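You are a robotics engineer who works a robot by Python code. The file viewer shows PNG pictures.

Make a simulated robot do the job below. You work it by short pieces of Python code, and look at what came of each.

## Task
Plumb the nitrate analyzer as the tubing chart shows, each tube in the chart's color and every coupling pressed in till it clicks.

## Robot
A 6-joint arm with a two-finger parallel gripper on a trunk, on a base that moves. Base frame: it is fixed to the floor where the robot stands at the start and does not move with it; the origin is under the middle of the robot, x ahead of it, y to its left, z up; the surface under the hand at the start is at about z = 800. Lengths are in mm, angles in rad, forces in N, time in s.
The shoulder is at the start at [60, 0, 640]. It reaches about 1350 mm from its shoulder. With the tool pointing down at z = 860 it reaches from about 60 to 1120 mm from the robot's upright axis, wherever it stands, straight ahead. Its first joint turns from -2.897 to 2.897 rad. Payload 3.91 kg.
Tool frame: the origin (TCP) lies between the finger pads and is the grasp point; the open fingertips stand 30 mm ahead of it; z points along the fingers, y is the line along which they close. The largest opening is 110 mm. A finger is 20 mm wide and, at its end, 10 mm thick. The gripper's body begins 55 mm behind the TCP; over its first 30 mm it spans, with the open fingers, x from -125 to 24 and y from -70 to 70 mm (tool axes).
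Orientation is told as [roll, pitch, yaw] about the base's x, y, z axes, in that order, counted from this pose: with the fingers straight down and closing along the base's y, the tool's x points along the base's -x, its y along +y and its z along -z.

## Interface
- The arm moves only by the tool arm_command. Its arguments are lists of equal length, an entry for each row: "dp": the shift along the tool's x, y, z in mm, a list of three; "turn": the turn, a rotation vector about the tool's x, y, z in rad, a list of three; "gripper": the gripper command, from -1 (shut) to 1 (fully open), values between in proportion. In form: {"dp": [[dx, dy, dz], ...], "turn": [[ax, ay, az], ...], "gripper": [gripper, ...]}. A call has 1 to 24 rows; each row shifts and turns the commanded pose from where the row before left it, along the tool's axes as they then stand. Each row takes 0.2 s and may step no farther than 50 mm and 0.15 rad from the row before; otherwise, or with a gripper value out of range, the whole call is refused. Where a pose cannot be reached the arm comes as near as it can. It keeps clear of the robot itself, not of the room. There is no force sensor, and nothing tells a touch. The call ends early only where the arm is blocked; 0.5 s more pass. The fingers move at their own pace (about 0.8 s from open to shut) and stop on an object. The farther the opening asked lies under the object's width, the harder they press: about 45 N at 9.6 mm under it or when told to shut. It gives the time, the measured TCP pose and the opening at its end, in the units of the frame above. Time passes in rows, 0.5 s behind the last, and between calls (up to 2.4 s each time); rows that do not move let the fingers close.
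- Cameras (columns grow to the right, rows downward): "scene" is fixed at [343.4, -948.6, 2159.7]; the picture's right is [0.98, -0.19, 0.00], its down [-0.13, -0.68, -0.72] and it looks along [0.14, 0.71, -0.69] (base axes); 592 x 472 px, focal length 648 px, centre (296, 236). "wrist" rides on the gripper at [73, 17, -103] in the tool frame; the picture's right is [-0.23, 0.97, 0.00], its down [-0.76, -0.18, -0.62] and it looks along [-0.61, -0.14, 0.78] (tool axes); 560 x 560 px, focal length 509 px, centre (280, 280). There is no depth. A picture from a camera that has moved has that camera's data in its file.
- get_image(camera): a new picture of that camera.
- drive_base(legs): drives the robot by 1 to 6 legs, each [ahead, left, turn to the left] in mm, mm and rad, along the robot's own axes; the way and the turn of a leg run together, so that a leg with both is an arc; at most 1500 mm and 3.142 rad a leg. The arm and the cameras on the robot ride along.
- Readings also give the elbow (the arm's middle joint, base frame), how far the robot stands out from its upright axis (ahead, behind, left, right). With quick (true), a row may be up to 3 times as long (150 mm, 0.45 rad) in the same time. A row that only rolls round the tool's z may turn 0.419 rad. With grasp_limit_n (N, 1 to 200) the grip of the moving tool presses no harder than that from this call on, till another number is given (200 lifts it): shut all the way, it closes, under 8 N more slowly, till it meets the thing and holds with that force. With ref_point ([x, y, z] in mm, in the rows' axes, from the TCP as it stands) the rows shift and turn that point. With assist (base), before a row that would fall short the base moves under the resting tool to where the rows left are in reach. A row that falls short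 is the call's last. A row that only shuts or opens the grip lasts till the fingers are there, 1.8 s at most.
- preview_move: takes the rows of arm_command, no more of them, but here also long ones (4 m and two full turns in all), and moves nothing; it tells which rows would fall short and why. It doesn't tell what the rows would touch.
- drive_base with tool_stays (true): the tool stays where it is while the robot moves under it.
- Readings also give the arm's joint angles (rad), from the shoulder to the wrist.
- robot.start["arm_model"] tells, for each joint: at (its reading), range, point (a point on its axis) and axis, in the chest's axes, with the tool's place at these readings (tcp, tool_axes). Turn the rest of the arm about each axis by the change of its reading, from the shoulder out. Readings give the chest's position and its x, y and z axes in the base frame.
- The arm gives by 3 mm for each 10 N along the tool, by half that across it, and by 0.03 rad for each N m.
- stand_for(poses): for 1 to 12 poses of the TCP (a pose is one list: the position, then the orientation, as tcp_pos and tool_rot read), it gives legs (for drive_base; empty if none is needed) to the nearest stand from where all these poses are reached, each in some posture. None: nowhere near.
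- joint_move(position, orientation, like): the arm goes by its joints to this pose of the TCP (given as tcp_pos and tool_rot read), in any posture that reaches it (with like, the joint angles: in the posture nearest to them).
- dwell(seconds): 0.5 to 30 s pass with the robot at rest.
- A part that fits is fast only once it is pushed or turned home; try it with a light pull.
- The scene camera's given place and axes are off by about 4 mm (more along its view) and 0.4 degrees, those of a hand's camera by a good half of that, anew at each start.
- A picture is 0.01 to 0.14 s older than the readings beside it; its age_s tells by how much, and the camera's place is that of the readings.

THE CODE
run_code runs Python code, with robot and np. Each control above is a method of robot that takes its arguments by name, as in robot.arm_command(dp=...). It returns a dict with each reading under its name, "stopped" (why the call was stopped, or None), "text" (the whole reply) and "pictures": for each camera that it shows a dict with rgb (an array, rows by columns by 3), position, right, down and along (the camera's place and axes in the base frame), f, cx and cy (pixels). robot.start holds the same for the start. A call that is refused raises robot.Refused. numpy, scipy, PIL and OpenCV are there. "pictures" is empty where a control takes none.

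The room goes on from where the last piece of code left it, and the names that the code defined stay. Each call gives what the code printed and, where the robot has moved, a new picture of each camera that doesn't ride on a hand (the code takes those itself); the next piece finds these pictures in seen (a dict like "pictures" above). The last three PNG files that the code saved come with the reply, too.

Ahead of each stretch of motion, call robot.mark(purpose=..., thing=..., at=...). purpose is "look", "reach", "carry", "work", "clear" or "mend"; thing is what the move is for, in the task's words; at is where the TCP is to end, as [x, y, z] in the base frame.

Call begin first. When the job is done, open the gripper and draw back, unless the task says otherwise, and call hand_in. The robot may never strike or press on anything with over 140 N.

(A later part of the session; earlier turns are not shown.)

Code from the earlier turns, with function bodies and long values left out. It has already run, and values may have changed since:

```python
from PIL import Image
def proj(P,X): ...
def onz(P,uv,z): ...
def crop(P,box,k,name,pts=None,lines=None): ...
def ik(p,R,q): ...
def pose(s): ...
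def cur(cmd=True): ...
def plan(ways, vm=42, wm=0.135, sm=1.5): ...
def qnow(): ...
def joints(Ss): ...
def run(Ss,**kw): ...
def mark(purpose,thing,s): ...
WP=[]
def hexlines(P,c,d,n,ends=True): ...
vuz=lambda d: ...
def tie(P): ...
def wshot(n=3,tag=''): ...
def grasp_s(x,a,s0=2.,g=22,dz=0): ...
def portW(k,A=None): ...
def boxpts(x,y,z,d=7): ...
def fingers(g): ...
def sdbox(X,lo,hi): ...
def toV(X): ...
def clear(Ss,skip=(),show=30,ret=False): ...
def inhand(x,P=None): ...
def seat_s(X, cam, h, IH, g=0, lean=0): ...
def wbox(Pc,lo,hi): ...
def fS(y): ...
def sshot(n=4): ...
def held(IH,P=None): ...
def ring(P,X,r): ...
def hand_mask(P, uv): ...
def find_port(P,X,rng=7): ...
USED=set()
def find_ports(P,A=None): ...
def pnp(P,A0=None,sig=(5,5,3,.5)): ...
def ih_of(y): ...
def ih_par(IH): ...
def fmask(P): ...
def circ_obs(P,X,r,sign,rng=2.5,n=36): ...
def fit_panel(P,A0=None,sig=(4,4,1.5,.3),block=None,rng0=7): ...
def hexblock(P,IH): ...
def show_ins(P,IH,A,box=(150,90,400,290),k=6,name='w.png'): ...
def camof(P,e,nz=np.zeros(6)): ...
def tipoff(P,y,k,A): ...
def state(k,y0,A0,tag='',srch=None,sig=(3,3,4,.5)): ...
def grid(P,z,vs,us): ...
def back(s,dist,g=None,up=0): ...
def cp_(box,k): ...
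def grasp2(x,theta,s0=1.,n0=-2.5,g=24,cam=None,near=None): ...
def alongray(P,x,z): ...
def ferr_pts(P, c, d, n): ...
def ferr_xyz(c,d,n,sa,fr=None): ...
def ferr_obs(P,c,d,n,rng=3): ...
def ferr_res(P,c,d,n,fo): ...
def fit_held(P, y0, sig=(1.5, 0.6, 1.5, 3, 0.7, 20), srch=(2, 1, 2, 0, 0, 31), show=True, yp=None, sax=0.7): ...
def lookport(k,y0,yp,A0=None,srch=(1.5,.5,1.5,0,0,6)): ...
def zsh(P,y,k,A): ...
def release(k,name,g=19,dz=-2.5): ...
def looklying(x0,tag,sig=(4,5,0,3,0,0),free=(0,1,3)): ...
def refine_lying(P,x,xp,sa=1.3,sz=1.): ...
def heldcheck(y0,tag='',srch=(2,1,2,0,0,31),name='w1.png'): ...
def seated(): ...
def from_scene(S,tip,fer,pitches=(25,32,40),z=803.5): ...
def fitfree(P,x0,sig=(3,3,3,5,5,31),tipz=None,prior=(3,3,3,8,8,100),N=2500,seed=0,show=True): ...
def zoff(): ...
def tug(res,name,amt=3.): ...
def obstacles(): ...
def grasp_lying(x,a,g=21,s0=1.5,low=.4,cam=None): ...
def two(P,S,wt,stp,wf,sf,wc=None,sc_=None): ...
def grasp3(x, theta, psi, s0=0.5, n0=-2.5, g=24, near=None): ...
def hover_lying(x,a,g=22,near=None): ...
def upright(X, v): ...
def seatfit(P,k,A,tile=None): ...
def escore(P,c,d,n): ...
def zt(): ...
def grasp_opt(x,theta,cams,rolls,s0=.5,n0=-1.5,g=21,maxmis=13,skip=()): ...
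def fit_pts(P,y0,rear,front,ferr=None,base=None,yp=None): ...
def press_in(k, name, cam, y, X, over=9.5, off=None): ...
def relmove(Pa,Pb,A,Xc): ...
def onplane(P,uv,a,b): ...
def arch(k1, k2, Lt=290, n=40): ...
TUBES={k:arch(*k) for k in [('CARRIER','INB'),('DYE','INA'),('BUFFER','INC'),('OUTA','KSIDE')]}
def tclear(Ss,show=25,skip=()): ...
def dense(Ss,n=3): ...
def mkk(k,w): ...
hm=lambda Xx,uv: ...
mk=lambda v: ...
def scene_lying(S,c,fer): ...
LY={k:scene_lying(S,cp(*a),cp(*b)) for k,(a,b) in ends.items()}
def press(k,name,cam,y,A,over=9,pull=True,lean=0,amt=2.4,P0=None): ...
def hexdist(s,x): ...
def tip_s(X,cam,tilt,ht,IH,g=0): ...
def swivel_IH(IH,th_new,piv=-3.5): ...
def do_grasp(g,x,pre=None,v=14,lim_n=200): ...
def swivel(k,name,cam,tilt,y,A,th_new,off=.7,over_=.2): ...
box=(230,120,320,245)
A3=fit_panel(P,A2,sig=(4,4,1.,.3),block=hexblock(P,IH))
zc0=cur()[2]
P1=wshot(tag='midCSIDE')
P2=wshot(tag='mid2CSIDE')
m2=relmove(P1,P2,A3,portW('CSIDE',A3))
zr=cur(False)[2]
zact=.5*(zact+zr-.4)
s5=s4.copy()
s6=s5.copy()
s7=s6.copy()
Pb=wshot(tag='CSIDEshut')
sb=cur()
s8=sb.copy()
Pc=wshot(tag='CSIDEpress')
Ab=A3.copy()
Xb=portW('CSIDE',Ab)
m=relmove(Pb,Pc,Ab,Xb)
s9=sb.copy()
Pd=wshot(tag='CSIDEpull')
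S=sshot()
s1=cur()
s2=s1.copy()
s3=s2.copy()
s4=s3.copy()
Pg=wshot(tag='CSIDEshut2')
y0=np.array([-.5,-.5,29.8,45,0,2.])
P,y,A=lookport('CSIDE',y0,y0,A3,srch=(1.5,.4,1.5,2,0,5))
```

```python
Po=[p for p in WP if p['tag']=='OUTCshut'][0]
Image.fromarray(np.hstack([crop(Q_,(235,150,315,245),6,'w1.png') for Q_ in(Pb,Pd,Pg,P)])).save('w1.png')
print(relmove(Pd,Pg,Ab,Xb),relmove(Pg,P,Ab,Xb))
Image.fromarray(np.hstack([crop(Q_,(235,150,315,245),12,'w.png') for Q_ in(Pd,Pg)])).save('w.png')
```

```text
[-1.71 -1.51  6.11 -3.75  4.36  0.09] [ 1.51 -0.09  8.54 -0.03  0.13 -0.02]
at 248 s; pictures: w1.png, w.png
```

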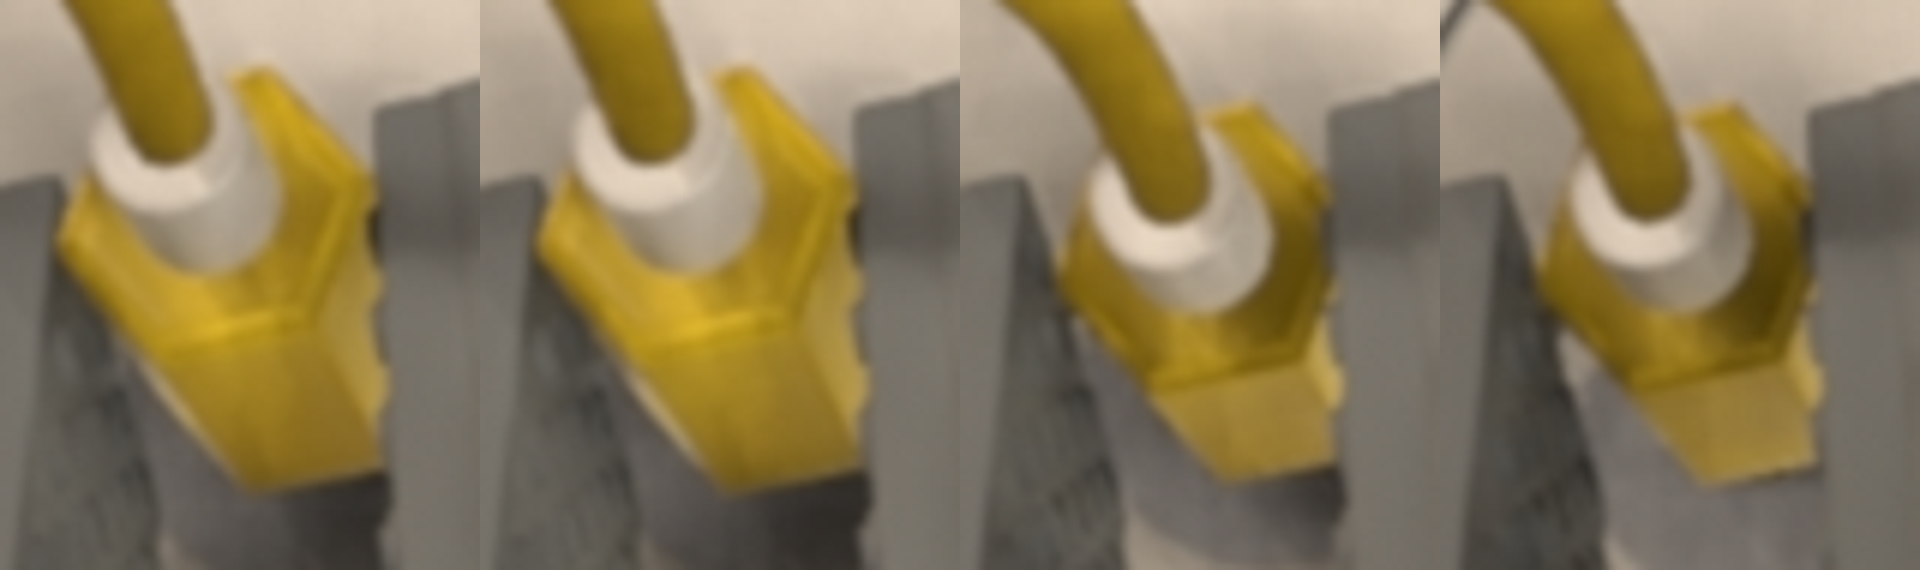

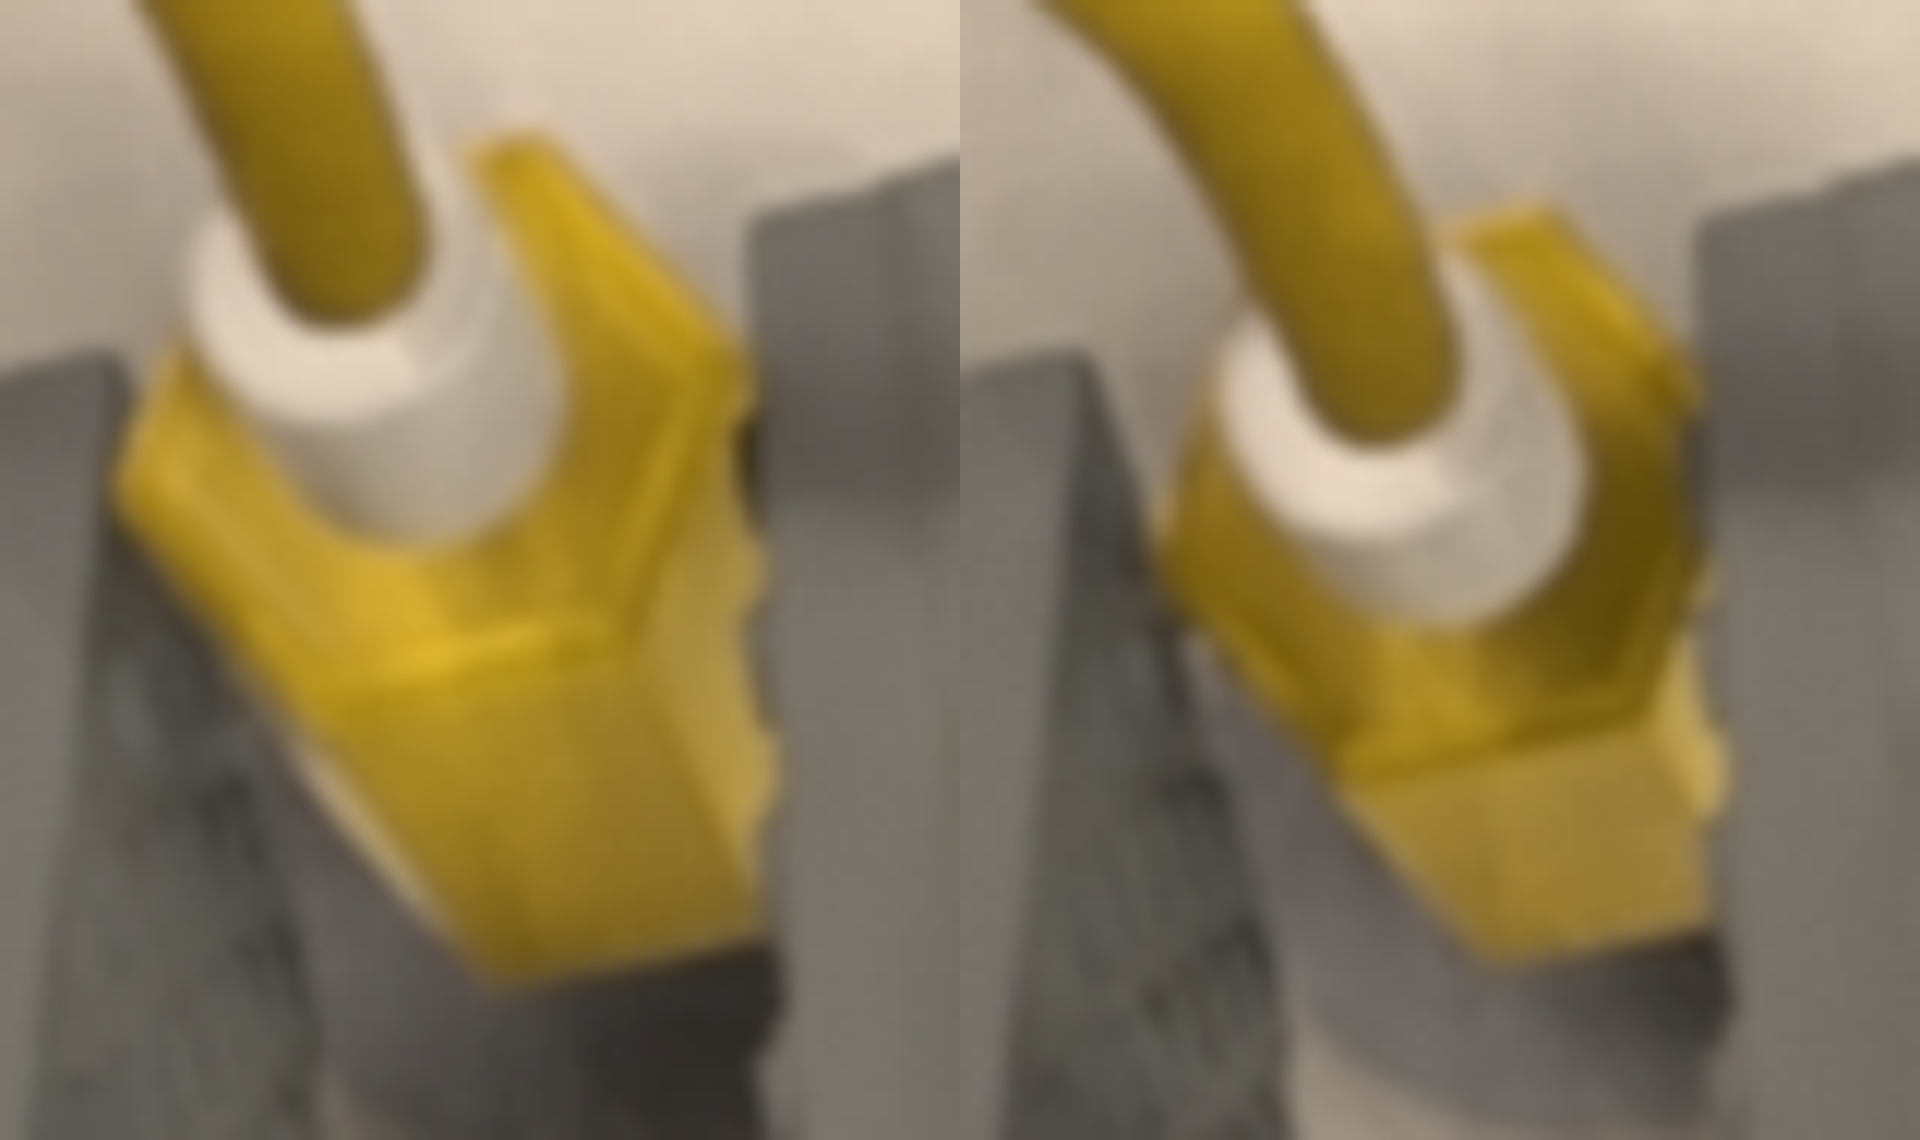

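```python
yN=np.array([-3.1,-.57,34.7,45.3,.3,-1.]);yN=fit_held(P,yN,sig=(1,.5,1,2,.7,5),srch=None,yp=yN,sax=.5);print(tipoff(P,yN,'CSIDE',A))
IH=ih_of(yN);X=portW('CSIDE',A);X[2]=861.6;s5=seat_s(X,42,15,IH);print(s5,cur())
run(plan([np.r_[s5,10]],sm=1))
P=wshot(tag='hovCSIDE3');A=fit_panel(P,A,sig=(4,4,1.,.3),block=hexblock(P,IH));print(tipoff(P,yN,'CSIDE',A));show_ins(P,IH,A,box=(220,130,340,270),k=8,name='w1.png')
```

```text
held [-3.2  -0.54 34.43 45.82  0.19 -0.72] rms 0.41 52 9
(array([ 2.02,  0.27, -2.33]), array([2.11, 0.39, 7.67]))
[  8.5  -74.48 892.38  42.   -45.82   0.     0.  ] [ 10.78 -73.94 886.01  42.   -45.     0.     0.  ]
t 248.9 rows 2 meas [  5.51 -74.64 893.04  42.02 -45.95   0.16] err [-3.   -0.16  0.66  0.02 -0.13  0.16] width 12.4 q [-0.39 -0.03  2.01  0.78  0.59  2.03]
panel [  5.79   0.99 862.96  -0.16] holes ['CIN'] rings {'CSIDE': (5, 10.96), 'CIN': (33, 11.04)}
(array([-0.69,  0.52,  3.64]), array([-0.71,  0.55, 13.64]))
at 249 s; pictures: scene, w1.png
```

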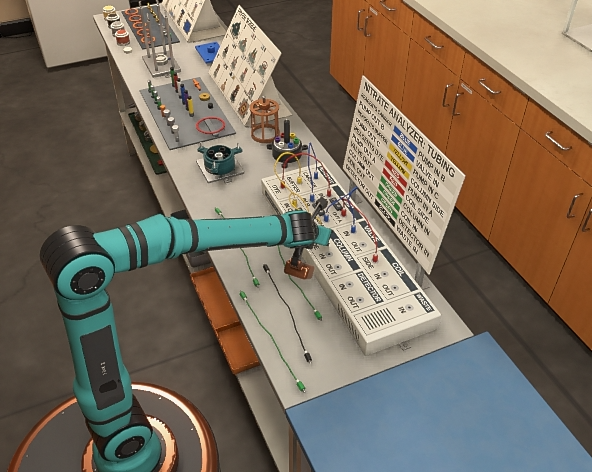

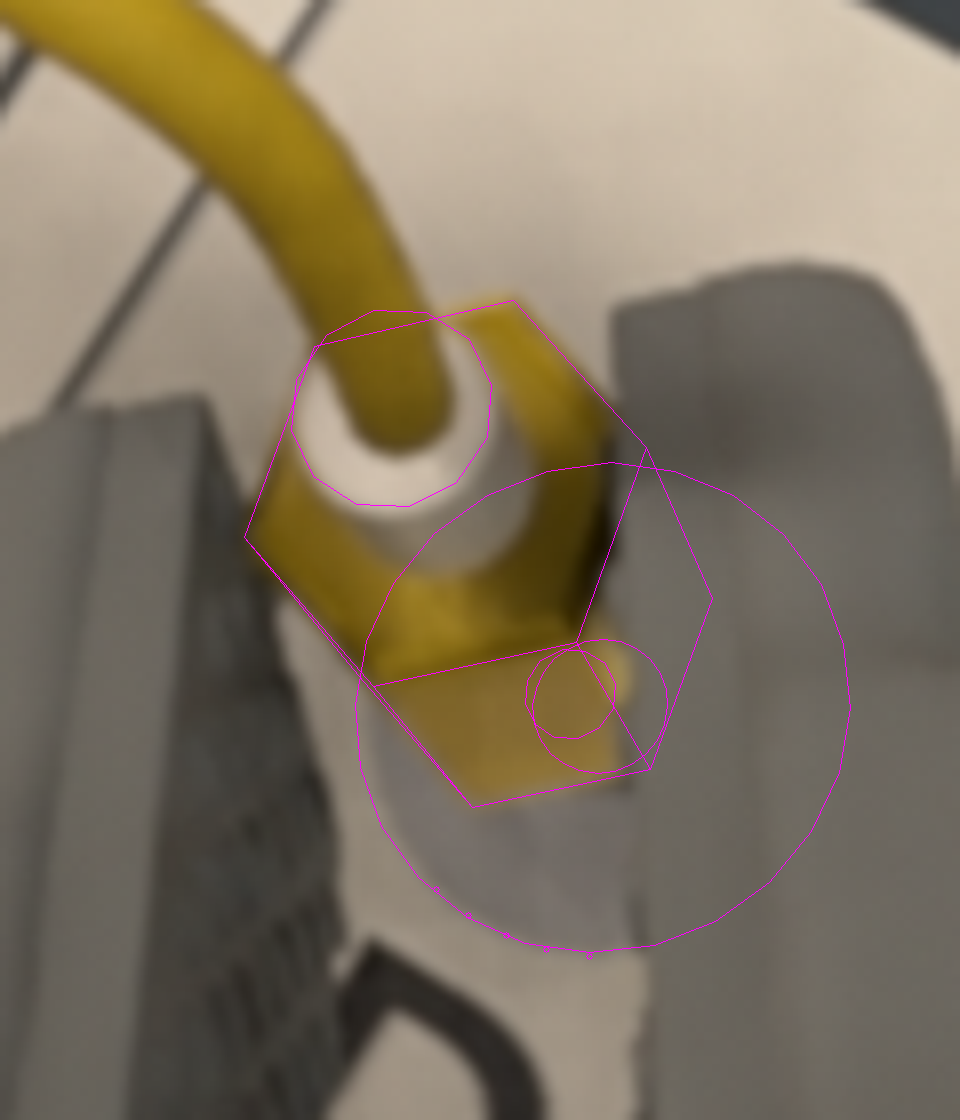

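```python
A[2]=862.3
res=press('CSIDE','yellow coupling in COLUMN SIDE',42,yN,A,over=9)
```

```text
t 250.4 rows 6 meas [  8.47 -77.35 875.73  42.08 -46.98   0.16] err [-0.74 -2.32  6.92  0.08 -1.16  0.16] width 12.5 q [-0.38 -0.02  2.04  0.85  0.56  1.96]
held [-3.03 -0.61 34.51 45.69 -0.05 -0.03] rms 0.4 54 11
panel [  5.49   0.87 857.32  -0.18] holes ['CIN'] rings {'CIN': (34, 11.01)}
PRESSED give by reading 6.2, by picture 5.0; shoulder -3.4 by picture [  0.42   0.37 -14.22] [ 0.4   0.34 -4.22]
t 251.2 rows 3 meas [  8.63 -77.28 875.82  42.08 -45.89   0.28] err [-0.59 -2.25 -0.97  0.08 -0.07  0.28] width 12.4 q [-0.39 -0.02  2.03  0.81  0.57  2.  ]
PULLED: hand held down by 1.8, moved [-0.05 -0.08  0.   -0.56  0.71 -0.02]
at 251 s; pictures: scene, w.png
```

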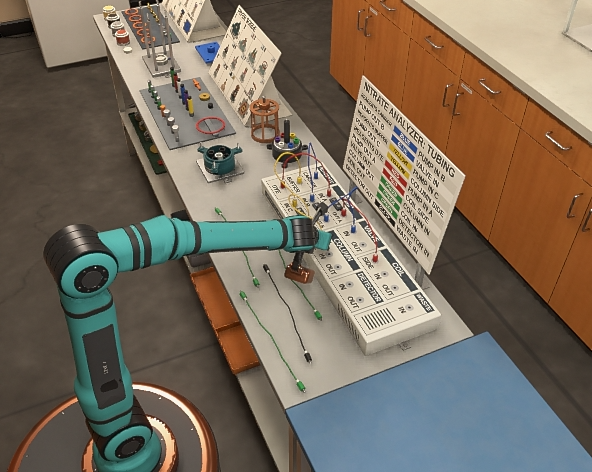

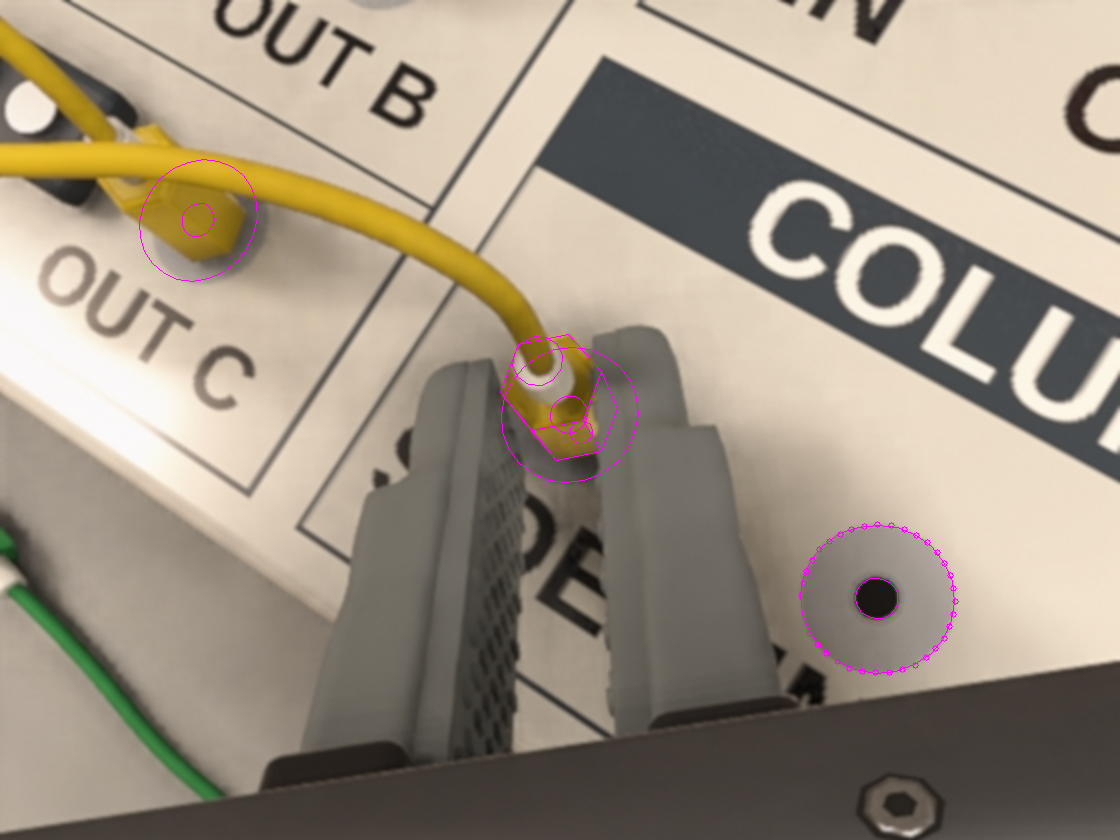

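```python
s_=seat_s(res['X'],42,res['z1']-8.3,res['IH'])
mark('work','press yellow coupling home in COLUMN SIDE',seat_s(res['X'],42,res['z1'],res['IH']))
run(plan([np.r_[s_,7]],sm=1))
P3=wshot(tag='CSIDEpress3');print('further',relmove(res['P1'],P3,res['A1'],portW('CSIDE',res['A1'])))
cp=cp_((205,165),6);LY['G2b']=scene_lying(S,cp(680,900),cp(660,872));print(LY['G2b'])
print(toV(onz(P3,np.array([[10,290]]),806.6)))
```

```text
t 252.1 rows 3 meas [  8.58 -77.45 875.68  41.99 -47.1    0.23] err [-0.63 -2.42  9.58 -0.01 -1.27  0.23] width 12.5 q [-0.38 -0.02  2.04  0.86  0.56  1.95]
further [ 0.16  0.02 -0.05  0.23 -0.18 -0.02]
[ -94.01 -278.09  806.6   273.07    0.      0.  ]
[[-78.89  25.97 806.6 ]]
at 252 s; pictures: scene
```

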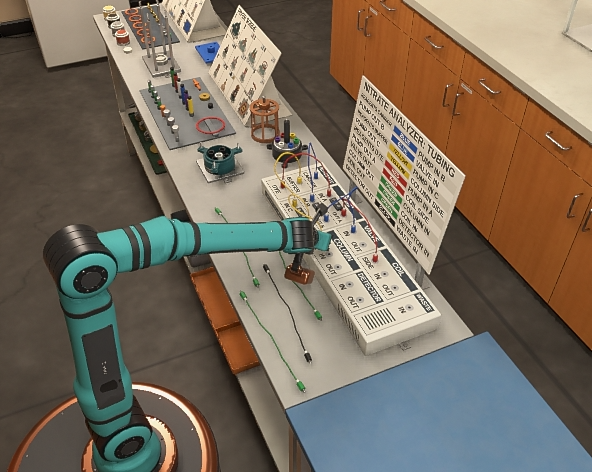

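```python
USED.add('CSIDE');seated();TUBES[('OUTC','CSIDE')]=arch('OUTC','CSIDE')
x=LY['G2b']
for a in(55,57):
    for cam in(93,97,100,103):
        g=grasp_lying(x,a,g=21,cam=cam,s0=0);print(a,cam,np.round(g,1),np.round(ik(*pose(g),qnow()),2),clear([g],show=14,ret=True))
for th in(31,33,34):
    IH=ih_of([1.5,-.55,29,th,0,0])
    for cam in(30,36,42):
        s_=seat_s(portW('VOUT'),cam,0,IH);print(th,cam,np.round(s_,1),np.round(ik(*pose(s_),qnow()),2),clear([s_],show=14,ret=True))
tclear([s_])
```

```text
55 93 [ -94.  -278.1  808.3   93.    55.     0.    21. ] [-0.56  0.12  2.07 -0.92  1.42  2.23] [(-0.9, 'fing', 'table', 0), (2.3, 'palm', 'analyzer', 0), (8.5, 'cam', 'table', 0)]
55 97 [ -94.  -278.1  808.3   97.    55.     0.    21. ] [-0.56  0.1   2.09 -0.95  1.38  2.2 ] [(-0.9, 'fing', 'table', 0), (7.4, 'palm', 'analyzer', 0), (8.5, 'cam', 'table', 0)]
55 100 [ -94.  -278.1  808.3  100.    55.     0.    21. ] [-0.57  0.08  2.11 -0.98  1.34  2.18] [(-0.9, 'fing', 'table', 0), (8.5, 'cam', 'table', 0), (11.1, 'palm', 'analyzer', 0)]
55 103 [ -94.  -278.1  808.3  103.    55.     0.    21. ] [-0.57  0.07  2.13 -1.    1.31  2.16] [(-0.9, 'fing', 'table', 0), (8.5, 'cam', 'table', 0)]
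57 93 [ -94.  -278.1  808.5   93.    57.     0.    21. ] [-0.56  0.13  2.07 -0.95  1.44  2.24] [(-0.9, 'fing', 'table', 0), (2.2, 'palm', 'analyzer', 0), (2.5, 'cam', 'table', 0)]
57 97 [ -94.  -278.1  808.5   97.    57.     0.    21. ] [-0.57  0.11  2.1  -0.98  1.4   2.22] [(-0.9, 'fing', 'table', 0), (2.5, 'cam', 'table', 0), (7.2, 'palm', 'analyzer', 0)]
57 100 [ -94.  -278.1  808.5  100.    57.     0.    21. ] [-0.57  0.09  2.12 -1.01  1.36  2.2 ] [(-0.9, 'fing', 'table', 0), (2.5, 'cam', 'table', 0), (11.1, 'palm', 'analyzer', 0)]
57 103 [ -94.  -278.1  808.5  103.    57.     0.    21. ] [-0.58  0.08  2.14 -1.03  1.33  2.18] [(-0.9, 'fing', 'table', 0), (2.5, 'cam', 'table', 0)]
31 30 [ 113.2 -135.5  869.8   30.   -31.     0.     0. ] [-0.35  0.17  1.75  0.3   0.74  2.56] [(3.6, 'fing', 'analyzer', 0), (11.2, 'copper', 'analyzer', 0)]
31 36 [ 113.3 -135.5  869.8   36.   -31.     0.     0. ] [-0.33  0.18  1.74  0.38  0.78  2.41] [(3.6, 'fing', 'analyzer', 0), (11.2, 'copper', 'analyzer', 0)]
31 42 [ 113.4 -135.5  869.8   42.   -31.     0.     0. ] [-0.31  0.19  1.73  0.43  0.83  2.26] [(3.6, 'fing', 'analyzer', 0), (11.2, 'copper', 'analyzer', 0)]
33 30 [ 113.3 -135.4  869.7   30.   -33.     0.     0. ] [-0.34  0.16  1.77  0.34  0.7   2.53] [(3.3, 'fing', 'analyzer', 0), (6.1, 'copper', 'analyzer', 0)]
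33 36 [ 113.4 -135.5  869.7   36.   -33.     0.     0. ] [-0.32  0.17  1.76  0.42  0.74  2.37] [(3.3, 'fing', 'analyzer', 0), (6.1, 'copper', 'analyzer', 0)]
33 42 [ 113.4 -135.5  869.7   42.   -33.     0.     0. ] [-0.31  0.18  1.74  0.48  0.8   2.23] [(3.3, 'fing', 'analyzer', 0), (6.1, 'copper', 'analyzer', 0)]
34 30 [ 113.3 -135.4  869.7   30.   -34.     0.     0. ] [-0.34  0.16  1.78  0.36  0.68  2.51] [(3.1, 'fing', 'analyzer', 0), (3.5, 'copper', 'analyzer', 0)]
34 36 [ 113.4 -135.4  869.7   36.   -34.     0.     0. ] [-0.32  0.17  1.77  0.44  0.73  2.35] [(3.1, 'fing', 'analyzer', 0), (3.5, 'copper', 'analyzer', 0)]
34 42 [ 113.5 -135.5  869.7   42.   -34.     0.     0. ] [-0.3   0.18  1.75  0.5   0.78  2.2 ] [(3.1, 'fing', 'analyzer', 0), (3.5, 'copper', 'analyzer', 0)]
tubes: [(5.7, 'palm', 'OUTA', 0), (14.2, 'fing', 'OUTA', 0)]
at 252 s; pictures: none, as the robot has not moved
```

```python
g=grasp_lying(x,56,g=22,cam=97,s0=-.5);h=g.copy();h[2]+=26;h[1]+=5;h[0]-=1
so=cur();so[2]+=8.3;so[6]=19
ways=[np.r_[back(so,22),14],back(so,48,22,10),[-70,-175,925,62,-8,0,22],[-98,-255,885,90,42,0,22],np.r_[h,24]]
Ss=plan(ways);print(len(Ss),np.abs(joints(Ss)).max(0));clear(dense(Ss)[6:]);tclear(dense(Ss)[3:])
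so=release('CSIDE','yellow coupling in COLUMN SIDE',g=19,dz=8.3)
mark('reach','green tube, right coupling',g)
run(plan(ways))
P,x=looklying(x,'hovG2b')
```

```text
20 [0.58 0.08 2.07 0.96 1.47 2.17]
clear: [(1.7, 'fing', 'CSIDE', 0), (10.3, 'palm', 'analyzer', 53), (17.9, 'fing', 'analyzer', 0), (25.1, 'fing', 'table', 53)]
tubes: [(7.8, 'fing', 'OUTC', 2)]
t 253.1 rows 2 meas [  6.86 -74.62 874.03  41.89 -46.18   0.04] err [-2.35  0.4  -0.37 -0.11 -0.36  0.04] width 18.9 q [-0.39 -0.02  2.03  0.82  0.56  1.99]
t 257.6 rows 20 meas [ -98.   -272.52  834.92   96.96   55.75   -0.03] err [-2.96  0.07  0.51 -0.04 -0.25 -0.03] width 21.8 q [-0.58  0.07  2.07 -0.95  1.42  2.17]
lying [ -92.82 -276.21  806.6   271.43    0.      0.  ] 0.38 74 from [ -94.01 -278.09  806.6   273.07]
at 258 s; pictures: scene, w.png
```

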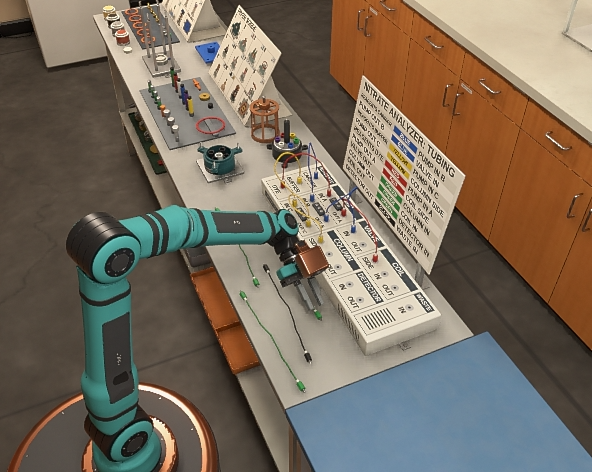

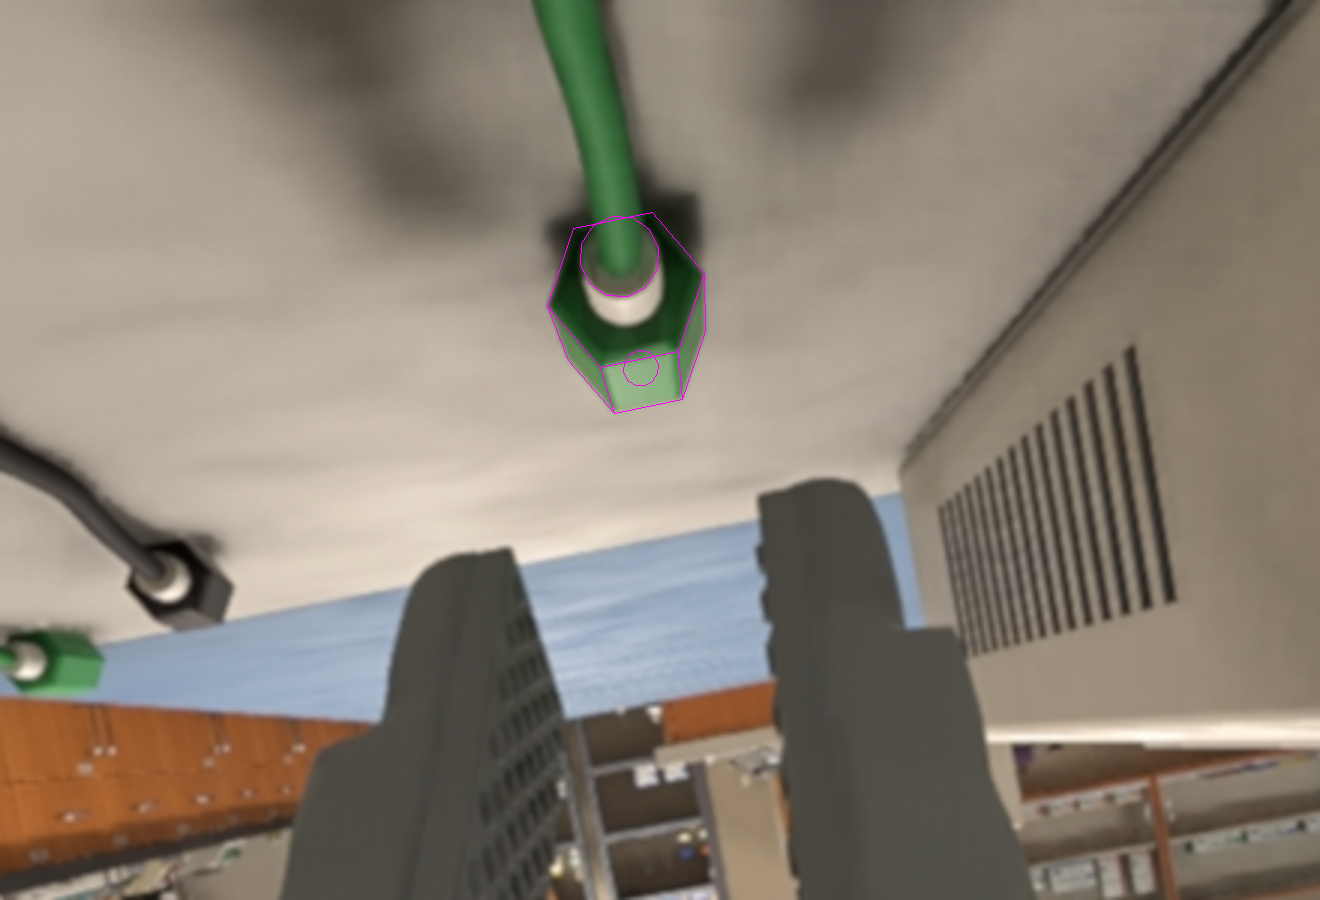

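```python
x=refine_lying(P,x,LY['G2b'])
g=grasp_lying(x,56,g=21.5,cam=96.5,s0=-.6);g[2]=max(g[2],808.3);print(g);clear([g])
y0=do_grasp(g,x)
P,y=heldcheck(y0,'heldG2b',name='h.png',srch=(1.5,.7,1.5,0,0,8))
```

```text
refined [ -92.78 -277.85  806.16  271.59]
[ -92.8  -277.25  808.3    96.5    56.      0.     21.5 ]
clear: [(-1.0, 'fing', 'table', 0), (5.4, 'cam', 'table', 0), (5.4, 'palm', 'analyzer', 0), (29.2, 'fing', 'analyzer', 0)]
t 259.4 rows 6 meas [ -96.54 -276.9   808.87   96.33   55.86    0.16] err [-3.74  0.35  0.57 -0.17 -0.14  0.16] width 13.4 q [-0.57  0.1   2.09 -0.96  1.4   2.21]
expected [ 1.44 -0.05 31.69 34.    0.    0.  ]
held [ 1.58 -0.99 32.02 31.42 -1.1  -0.98] rms 0.51 53 14
at 259 s; pictures: scene, h.png
```

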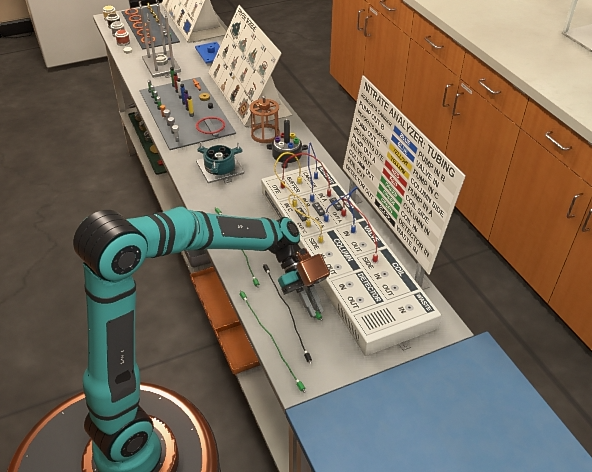

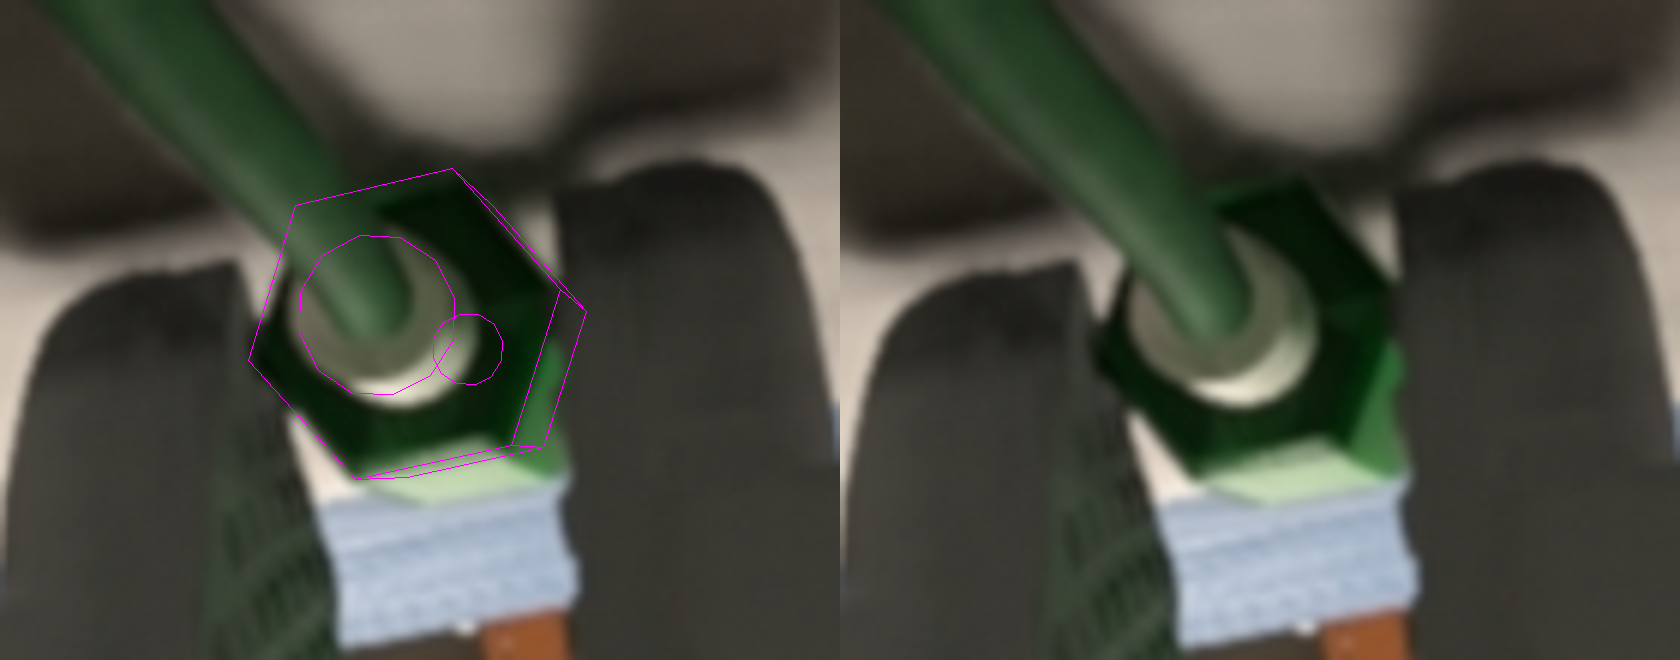

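```python
c=proj(P,held(ih_of(y),P)[0]).astype(int);cp=cp_((c[0]-70,c[1]-55),6)
yp=np.array([1.9,-.5,30.8,35,0,0])
y=fit_pts(P,yp,rear=np.array([cp(248,350),cp(358,482),cp(503,452),cp(465,175)]),front=np.array([cp(428,506),cp(560,477)]),ferr=cp(368,307),base=cp(398,328))
y=fit_held(P,y,sig=(1,.4,1,1.5,.7,5),srch=None,yp=yp)
box=(c[0]-70,c[1]-55,c[0]+70,c[1]+55);crop(P,box,8,'w1.png',lines=hexlines(P,*held(ih_of(y),P)));
```

```text
[ 1.11 -0.4  30.94 35.64  1.25  1.03] [ 0.58  1.98 -1.56 -0.19  1.24  0.01 -0.93 -0.42 -1.5  -1.01  1.03  0.77 -0.4  -0.93  1.89  0.04  0.57  1.25]
held [ 1.18 -0.65 30.89 35.43  0.28  1.05] rms 0.42 55 17
at 259 s; pictures: w1.png
```

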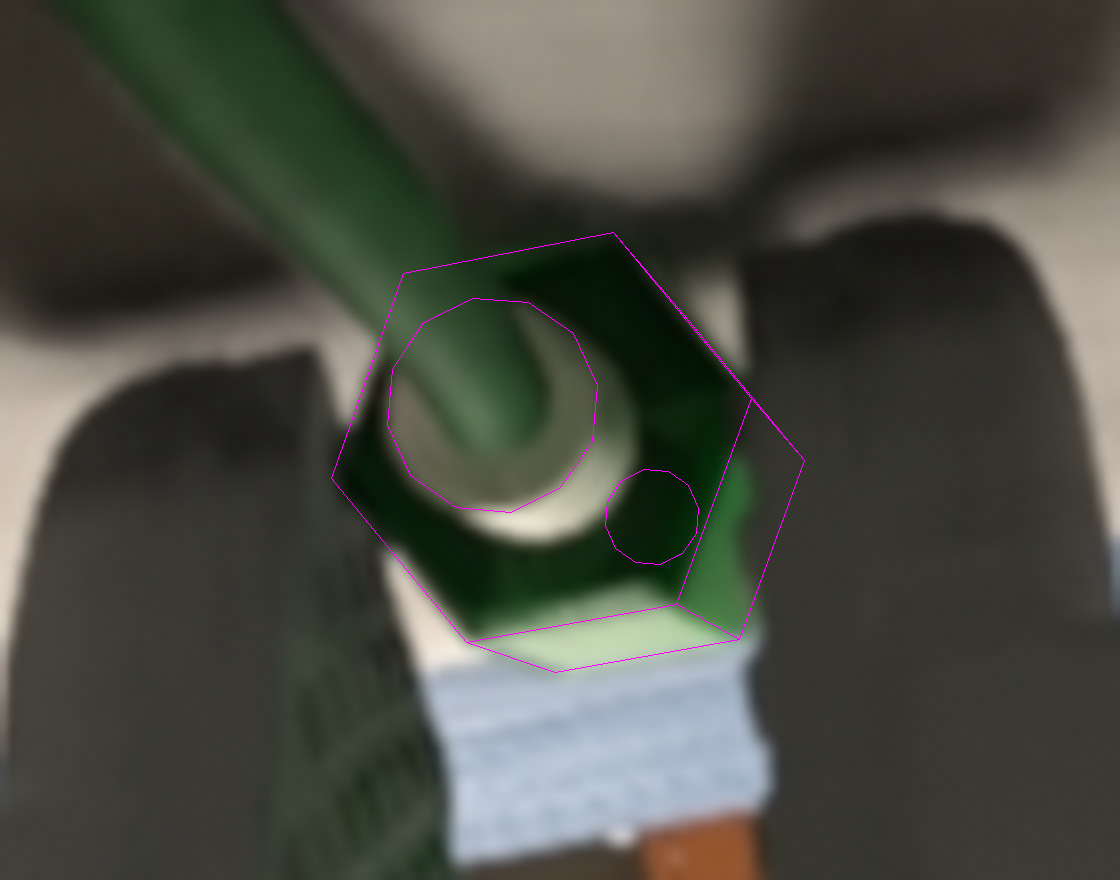

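```python
yH=y.copy();IH=ih_of(yH);X=portW('VOUT');hv=seat_s(X,37,17,IH,lean=2)
c=cur()
ways=[[c[0]-2,c[1]-10,c[2]+30,96,52,0,0,30],[-92,-400,875,92,35,0,0],[-62,-520,915,88,8,0,0],[40,-450,935,80,-22,0,0],[55,-250,935,55,-32,0,0],[hv[0]-26,hv[1]-16,hv[2]+18,38,-33,0,0,36],np.r_[hv,20]]
Ss=plan(ways,vm=46);print(len(Ss),np.abs(joints(Ss)).max(0));clear(dense(Ss)[3:]);tclear(dense(Ss)[3:],show=30);clear([seat_s(X,37,0,IH,lean=2)])
mark('carry','green tube to VALVE OUT',hv)
run(Ss)
P,y,A=lookport('VOUT',yH,yH,srch=(.6,.3,.6,0,0,3))
```

```text
23 [0.56 0.23 2.08 0.95 1.46 2.36]
clear: [(7.0, 'palm', 'analyzer', 0), (13.5, 'fing', 'table', 0), (22.0, 'fing', 'analyzer', 65), (23.7, 'copper', 'analyzer', 65), (25.5, 'fing', 'KSIDE', 55), (26.5, 'cam', 'table', 0)]
tubes: [(11.6, 'fing', 'OUTA', 65), (19.2, 'palm', 'OUTA', 65)]
clear: [(5.0, 'fing', 'analyzer', 0), (6.7, 'copper', 'analyzer', 0), (26.9, 'fing', 'KSIDE', 0)]
t 264.5 rows 23 meas [ 111.7  -136.25  889.59   36.73  -33.52    0.05] err [-1.38 -0.5   1.1  -0.27 -0.09  0.05] width 13.4 q [-0.32  0.15  1.74  0.43  0.78  2.36]
held [ 1.38 -0.52 30.79 35.83  0.15 -0.1 ] rms 0.29 42 9
panel [  6.05   1.03 860.99  -0.42] holes [] rings {'VOUT': (6, 11.0)}
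tip, shoulder [-0.69 -0.17  7.21] [-0.37  0.1  17.2 ]
at 265 s; pictures: scene, w.png, w1.png
```

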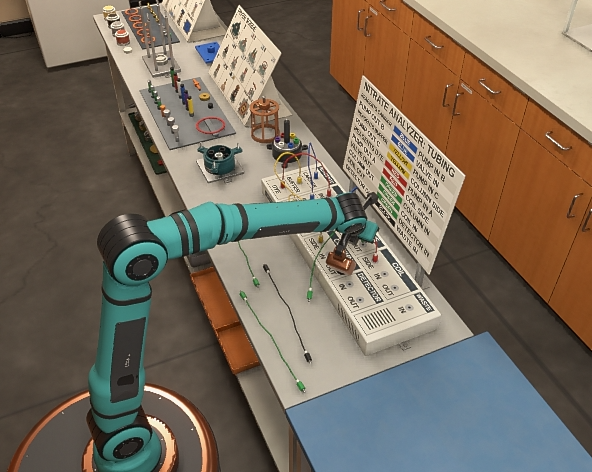

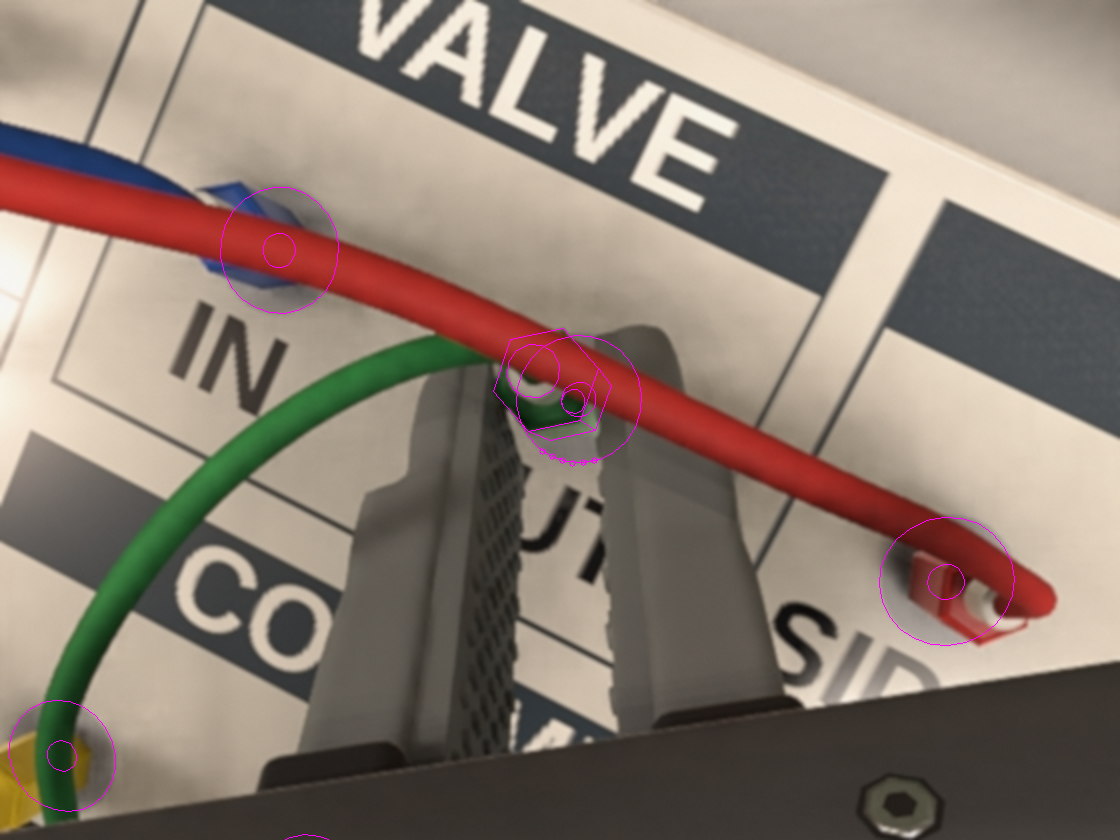

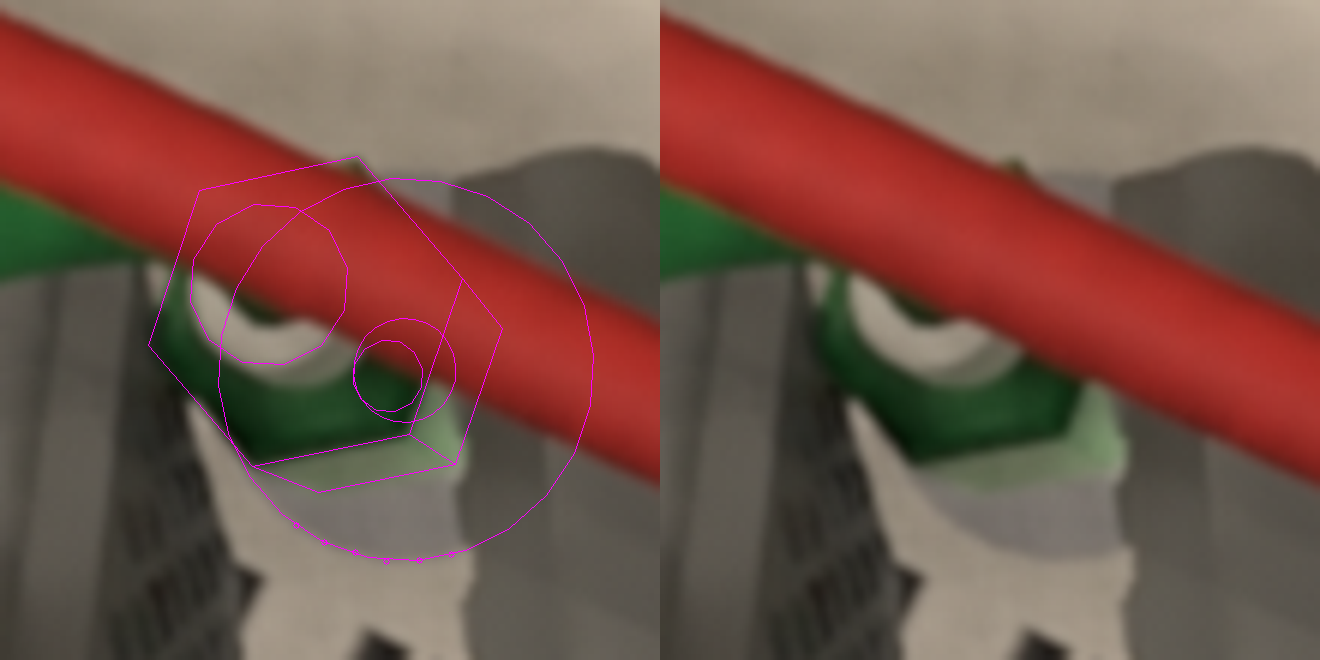

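```python
res=press('VOUT','green coupling in VALVE OUT',37,y,A,over=9.5,lean=2.3)
S=sshot();crop(S,(280,245,350,315),14,'w1.png');
```

```text
t 266.0 rows 6 meas [ 111.36 -137.39  871.54   36.78  -34.72    0.05] err [-2.07 -1.53  9.5  -0.22 -1.19  0.05] width 13.4 q [-0.32  0.16  1.77  0.46  0.73  2.32]
held [ 1.41 -0.65 31.11 33.71 -0.03  2.9 ] rms 0.3 51 17
panel [  6.05   1.03 852.48  -0.42] holes [] rings {}
PRESSED give by reading 8.5, by picture 8.5; shoulder -1.0 by picture [  0.35   0.47 -10.99] [ 0.38  0.48 -0.99]
t 267.1 rows 3 meas [ 110.19 -137.17  871.39   36.9   -33.52    0.14] err [-3.25 -1.31 -1.56 -0.1   0.01  0.14] width 13.4 q [-0.32  0.16  1.76  0.44  0.75  2.34]
PULLED: hand held down by 2.4, moved [ 0.11 -0.02 -0.09 -0.57  1.22  0.09]
at 267 s; pictures: scene, w.png, w1.png
```

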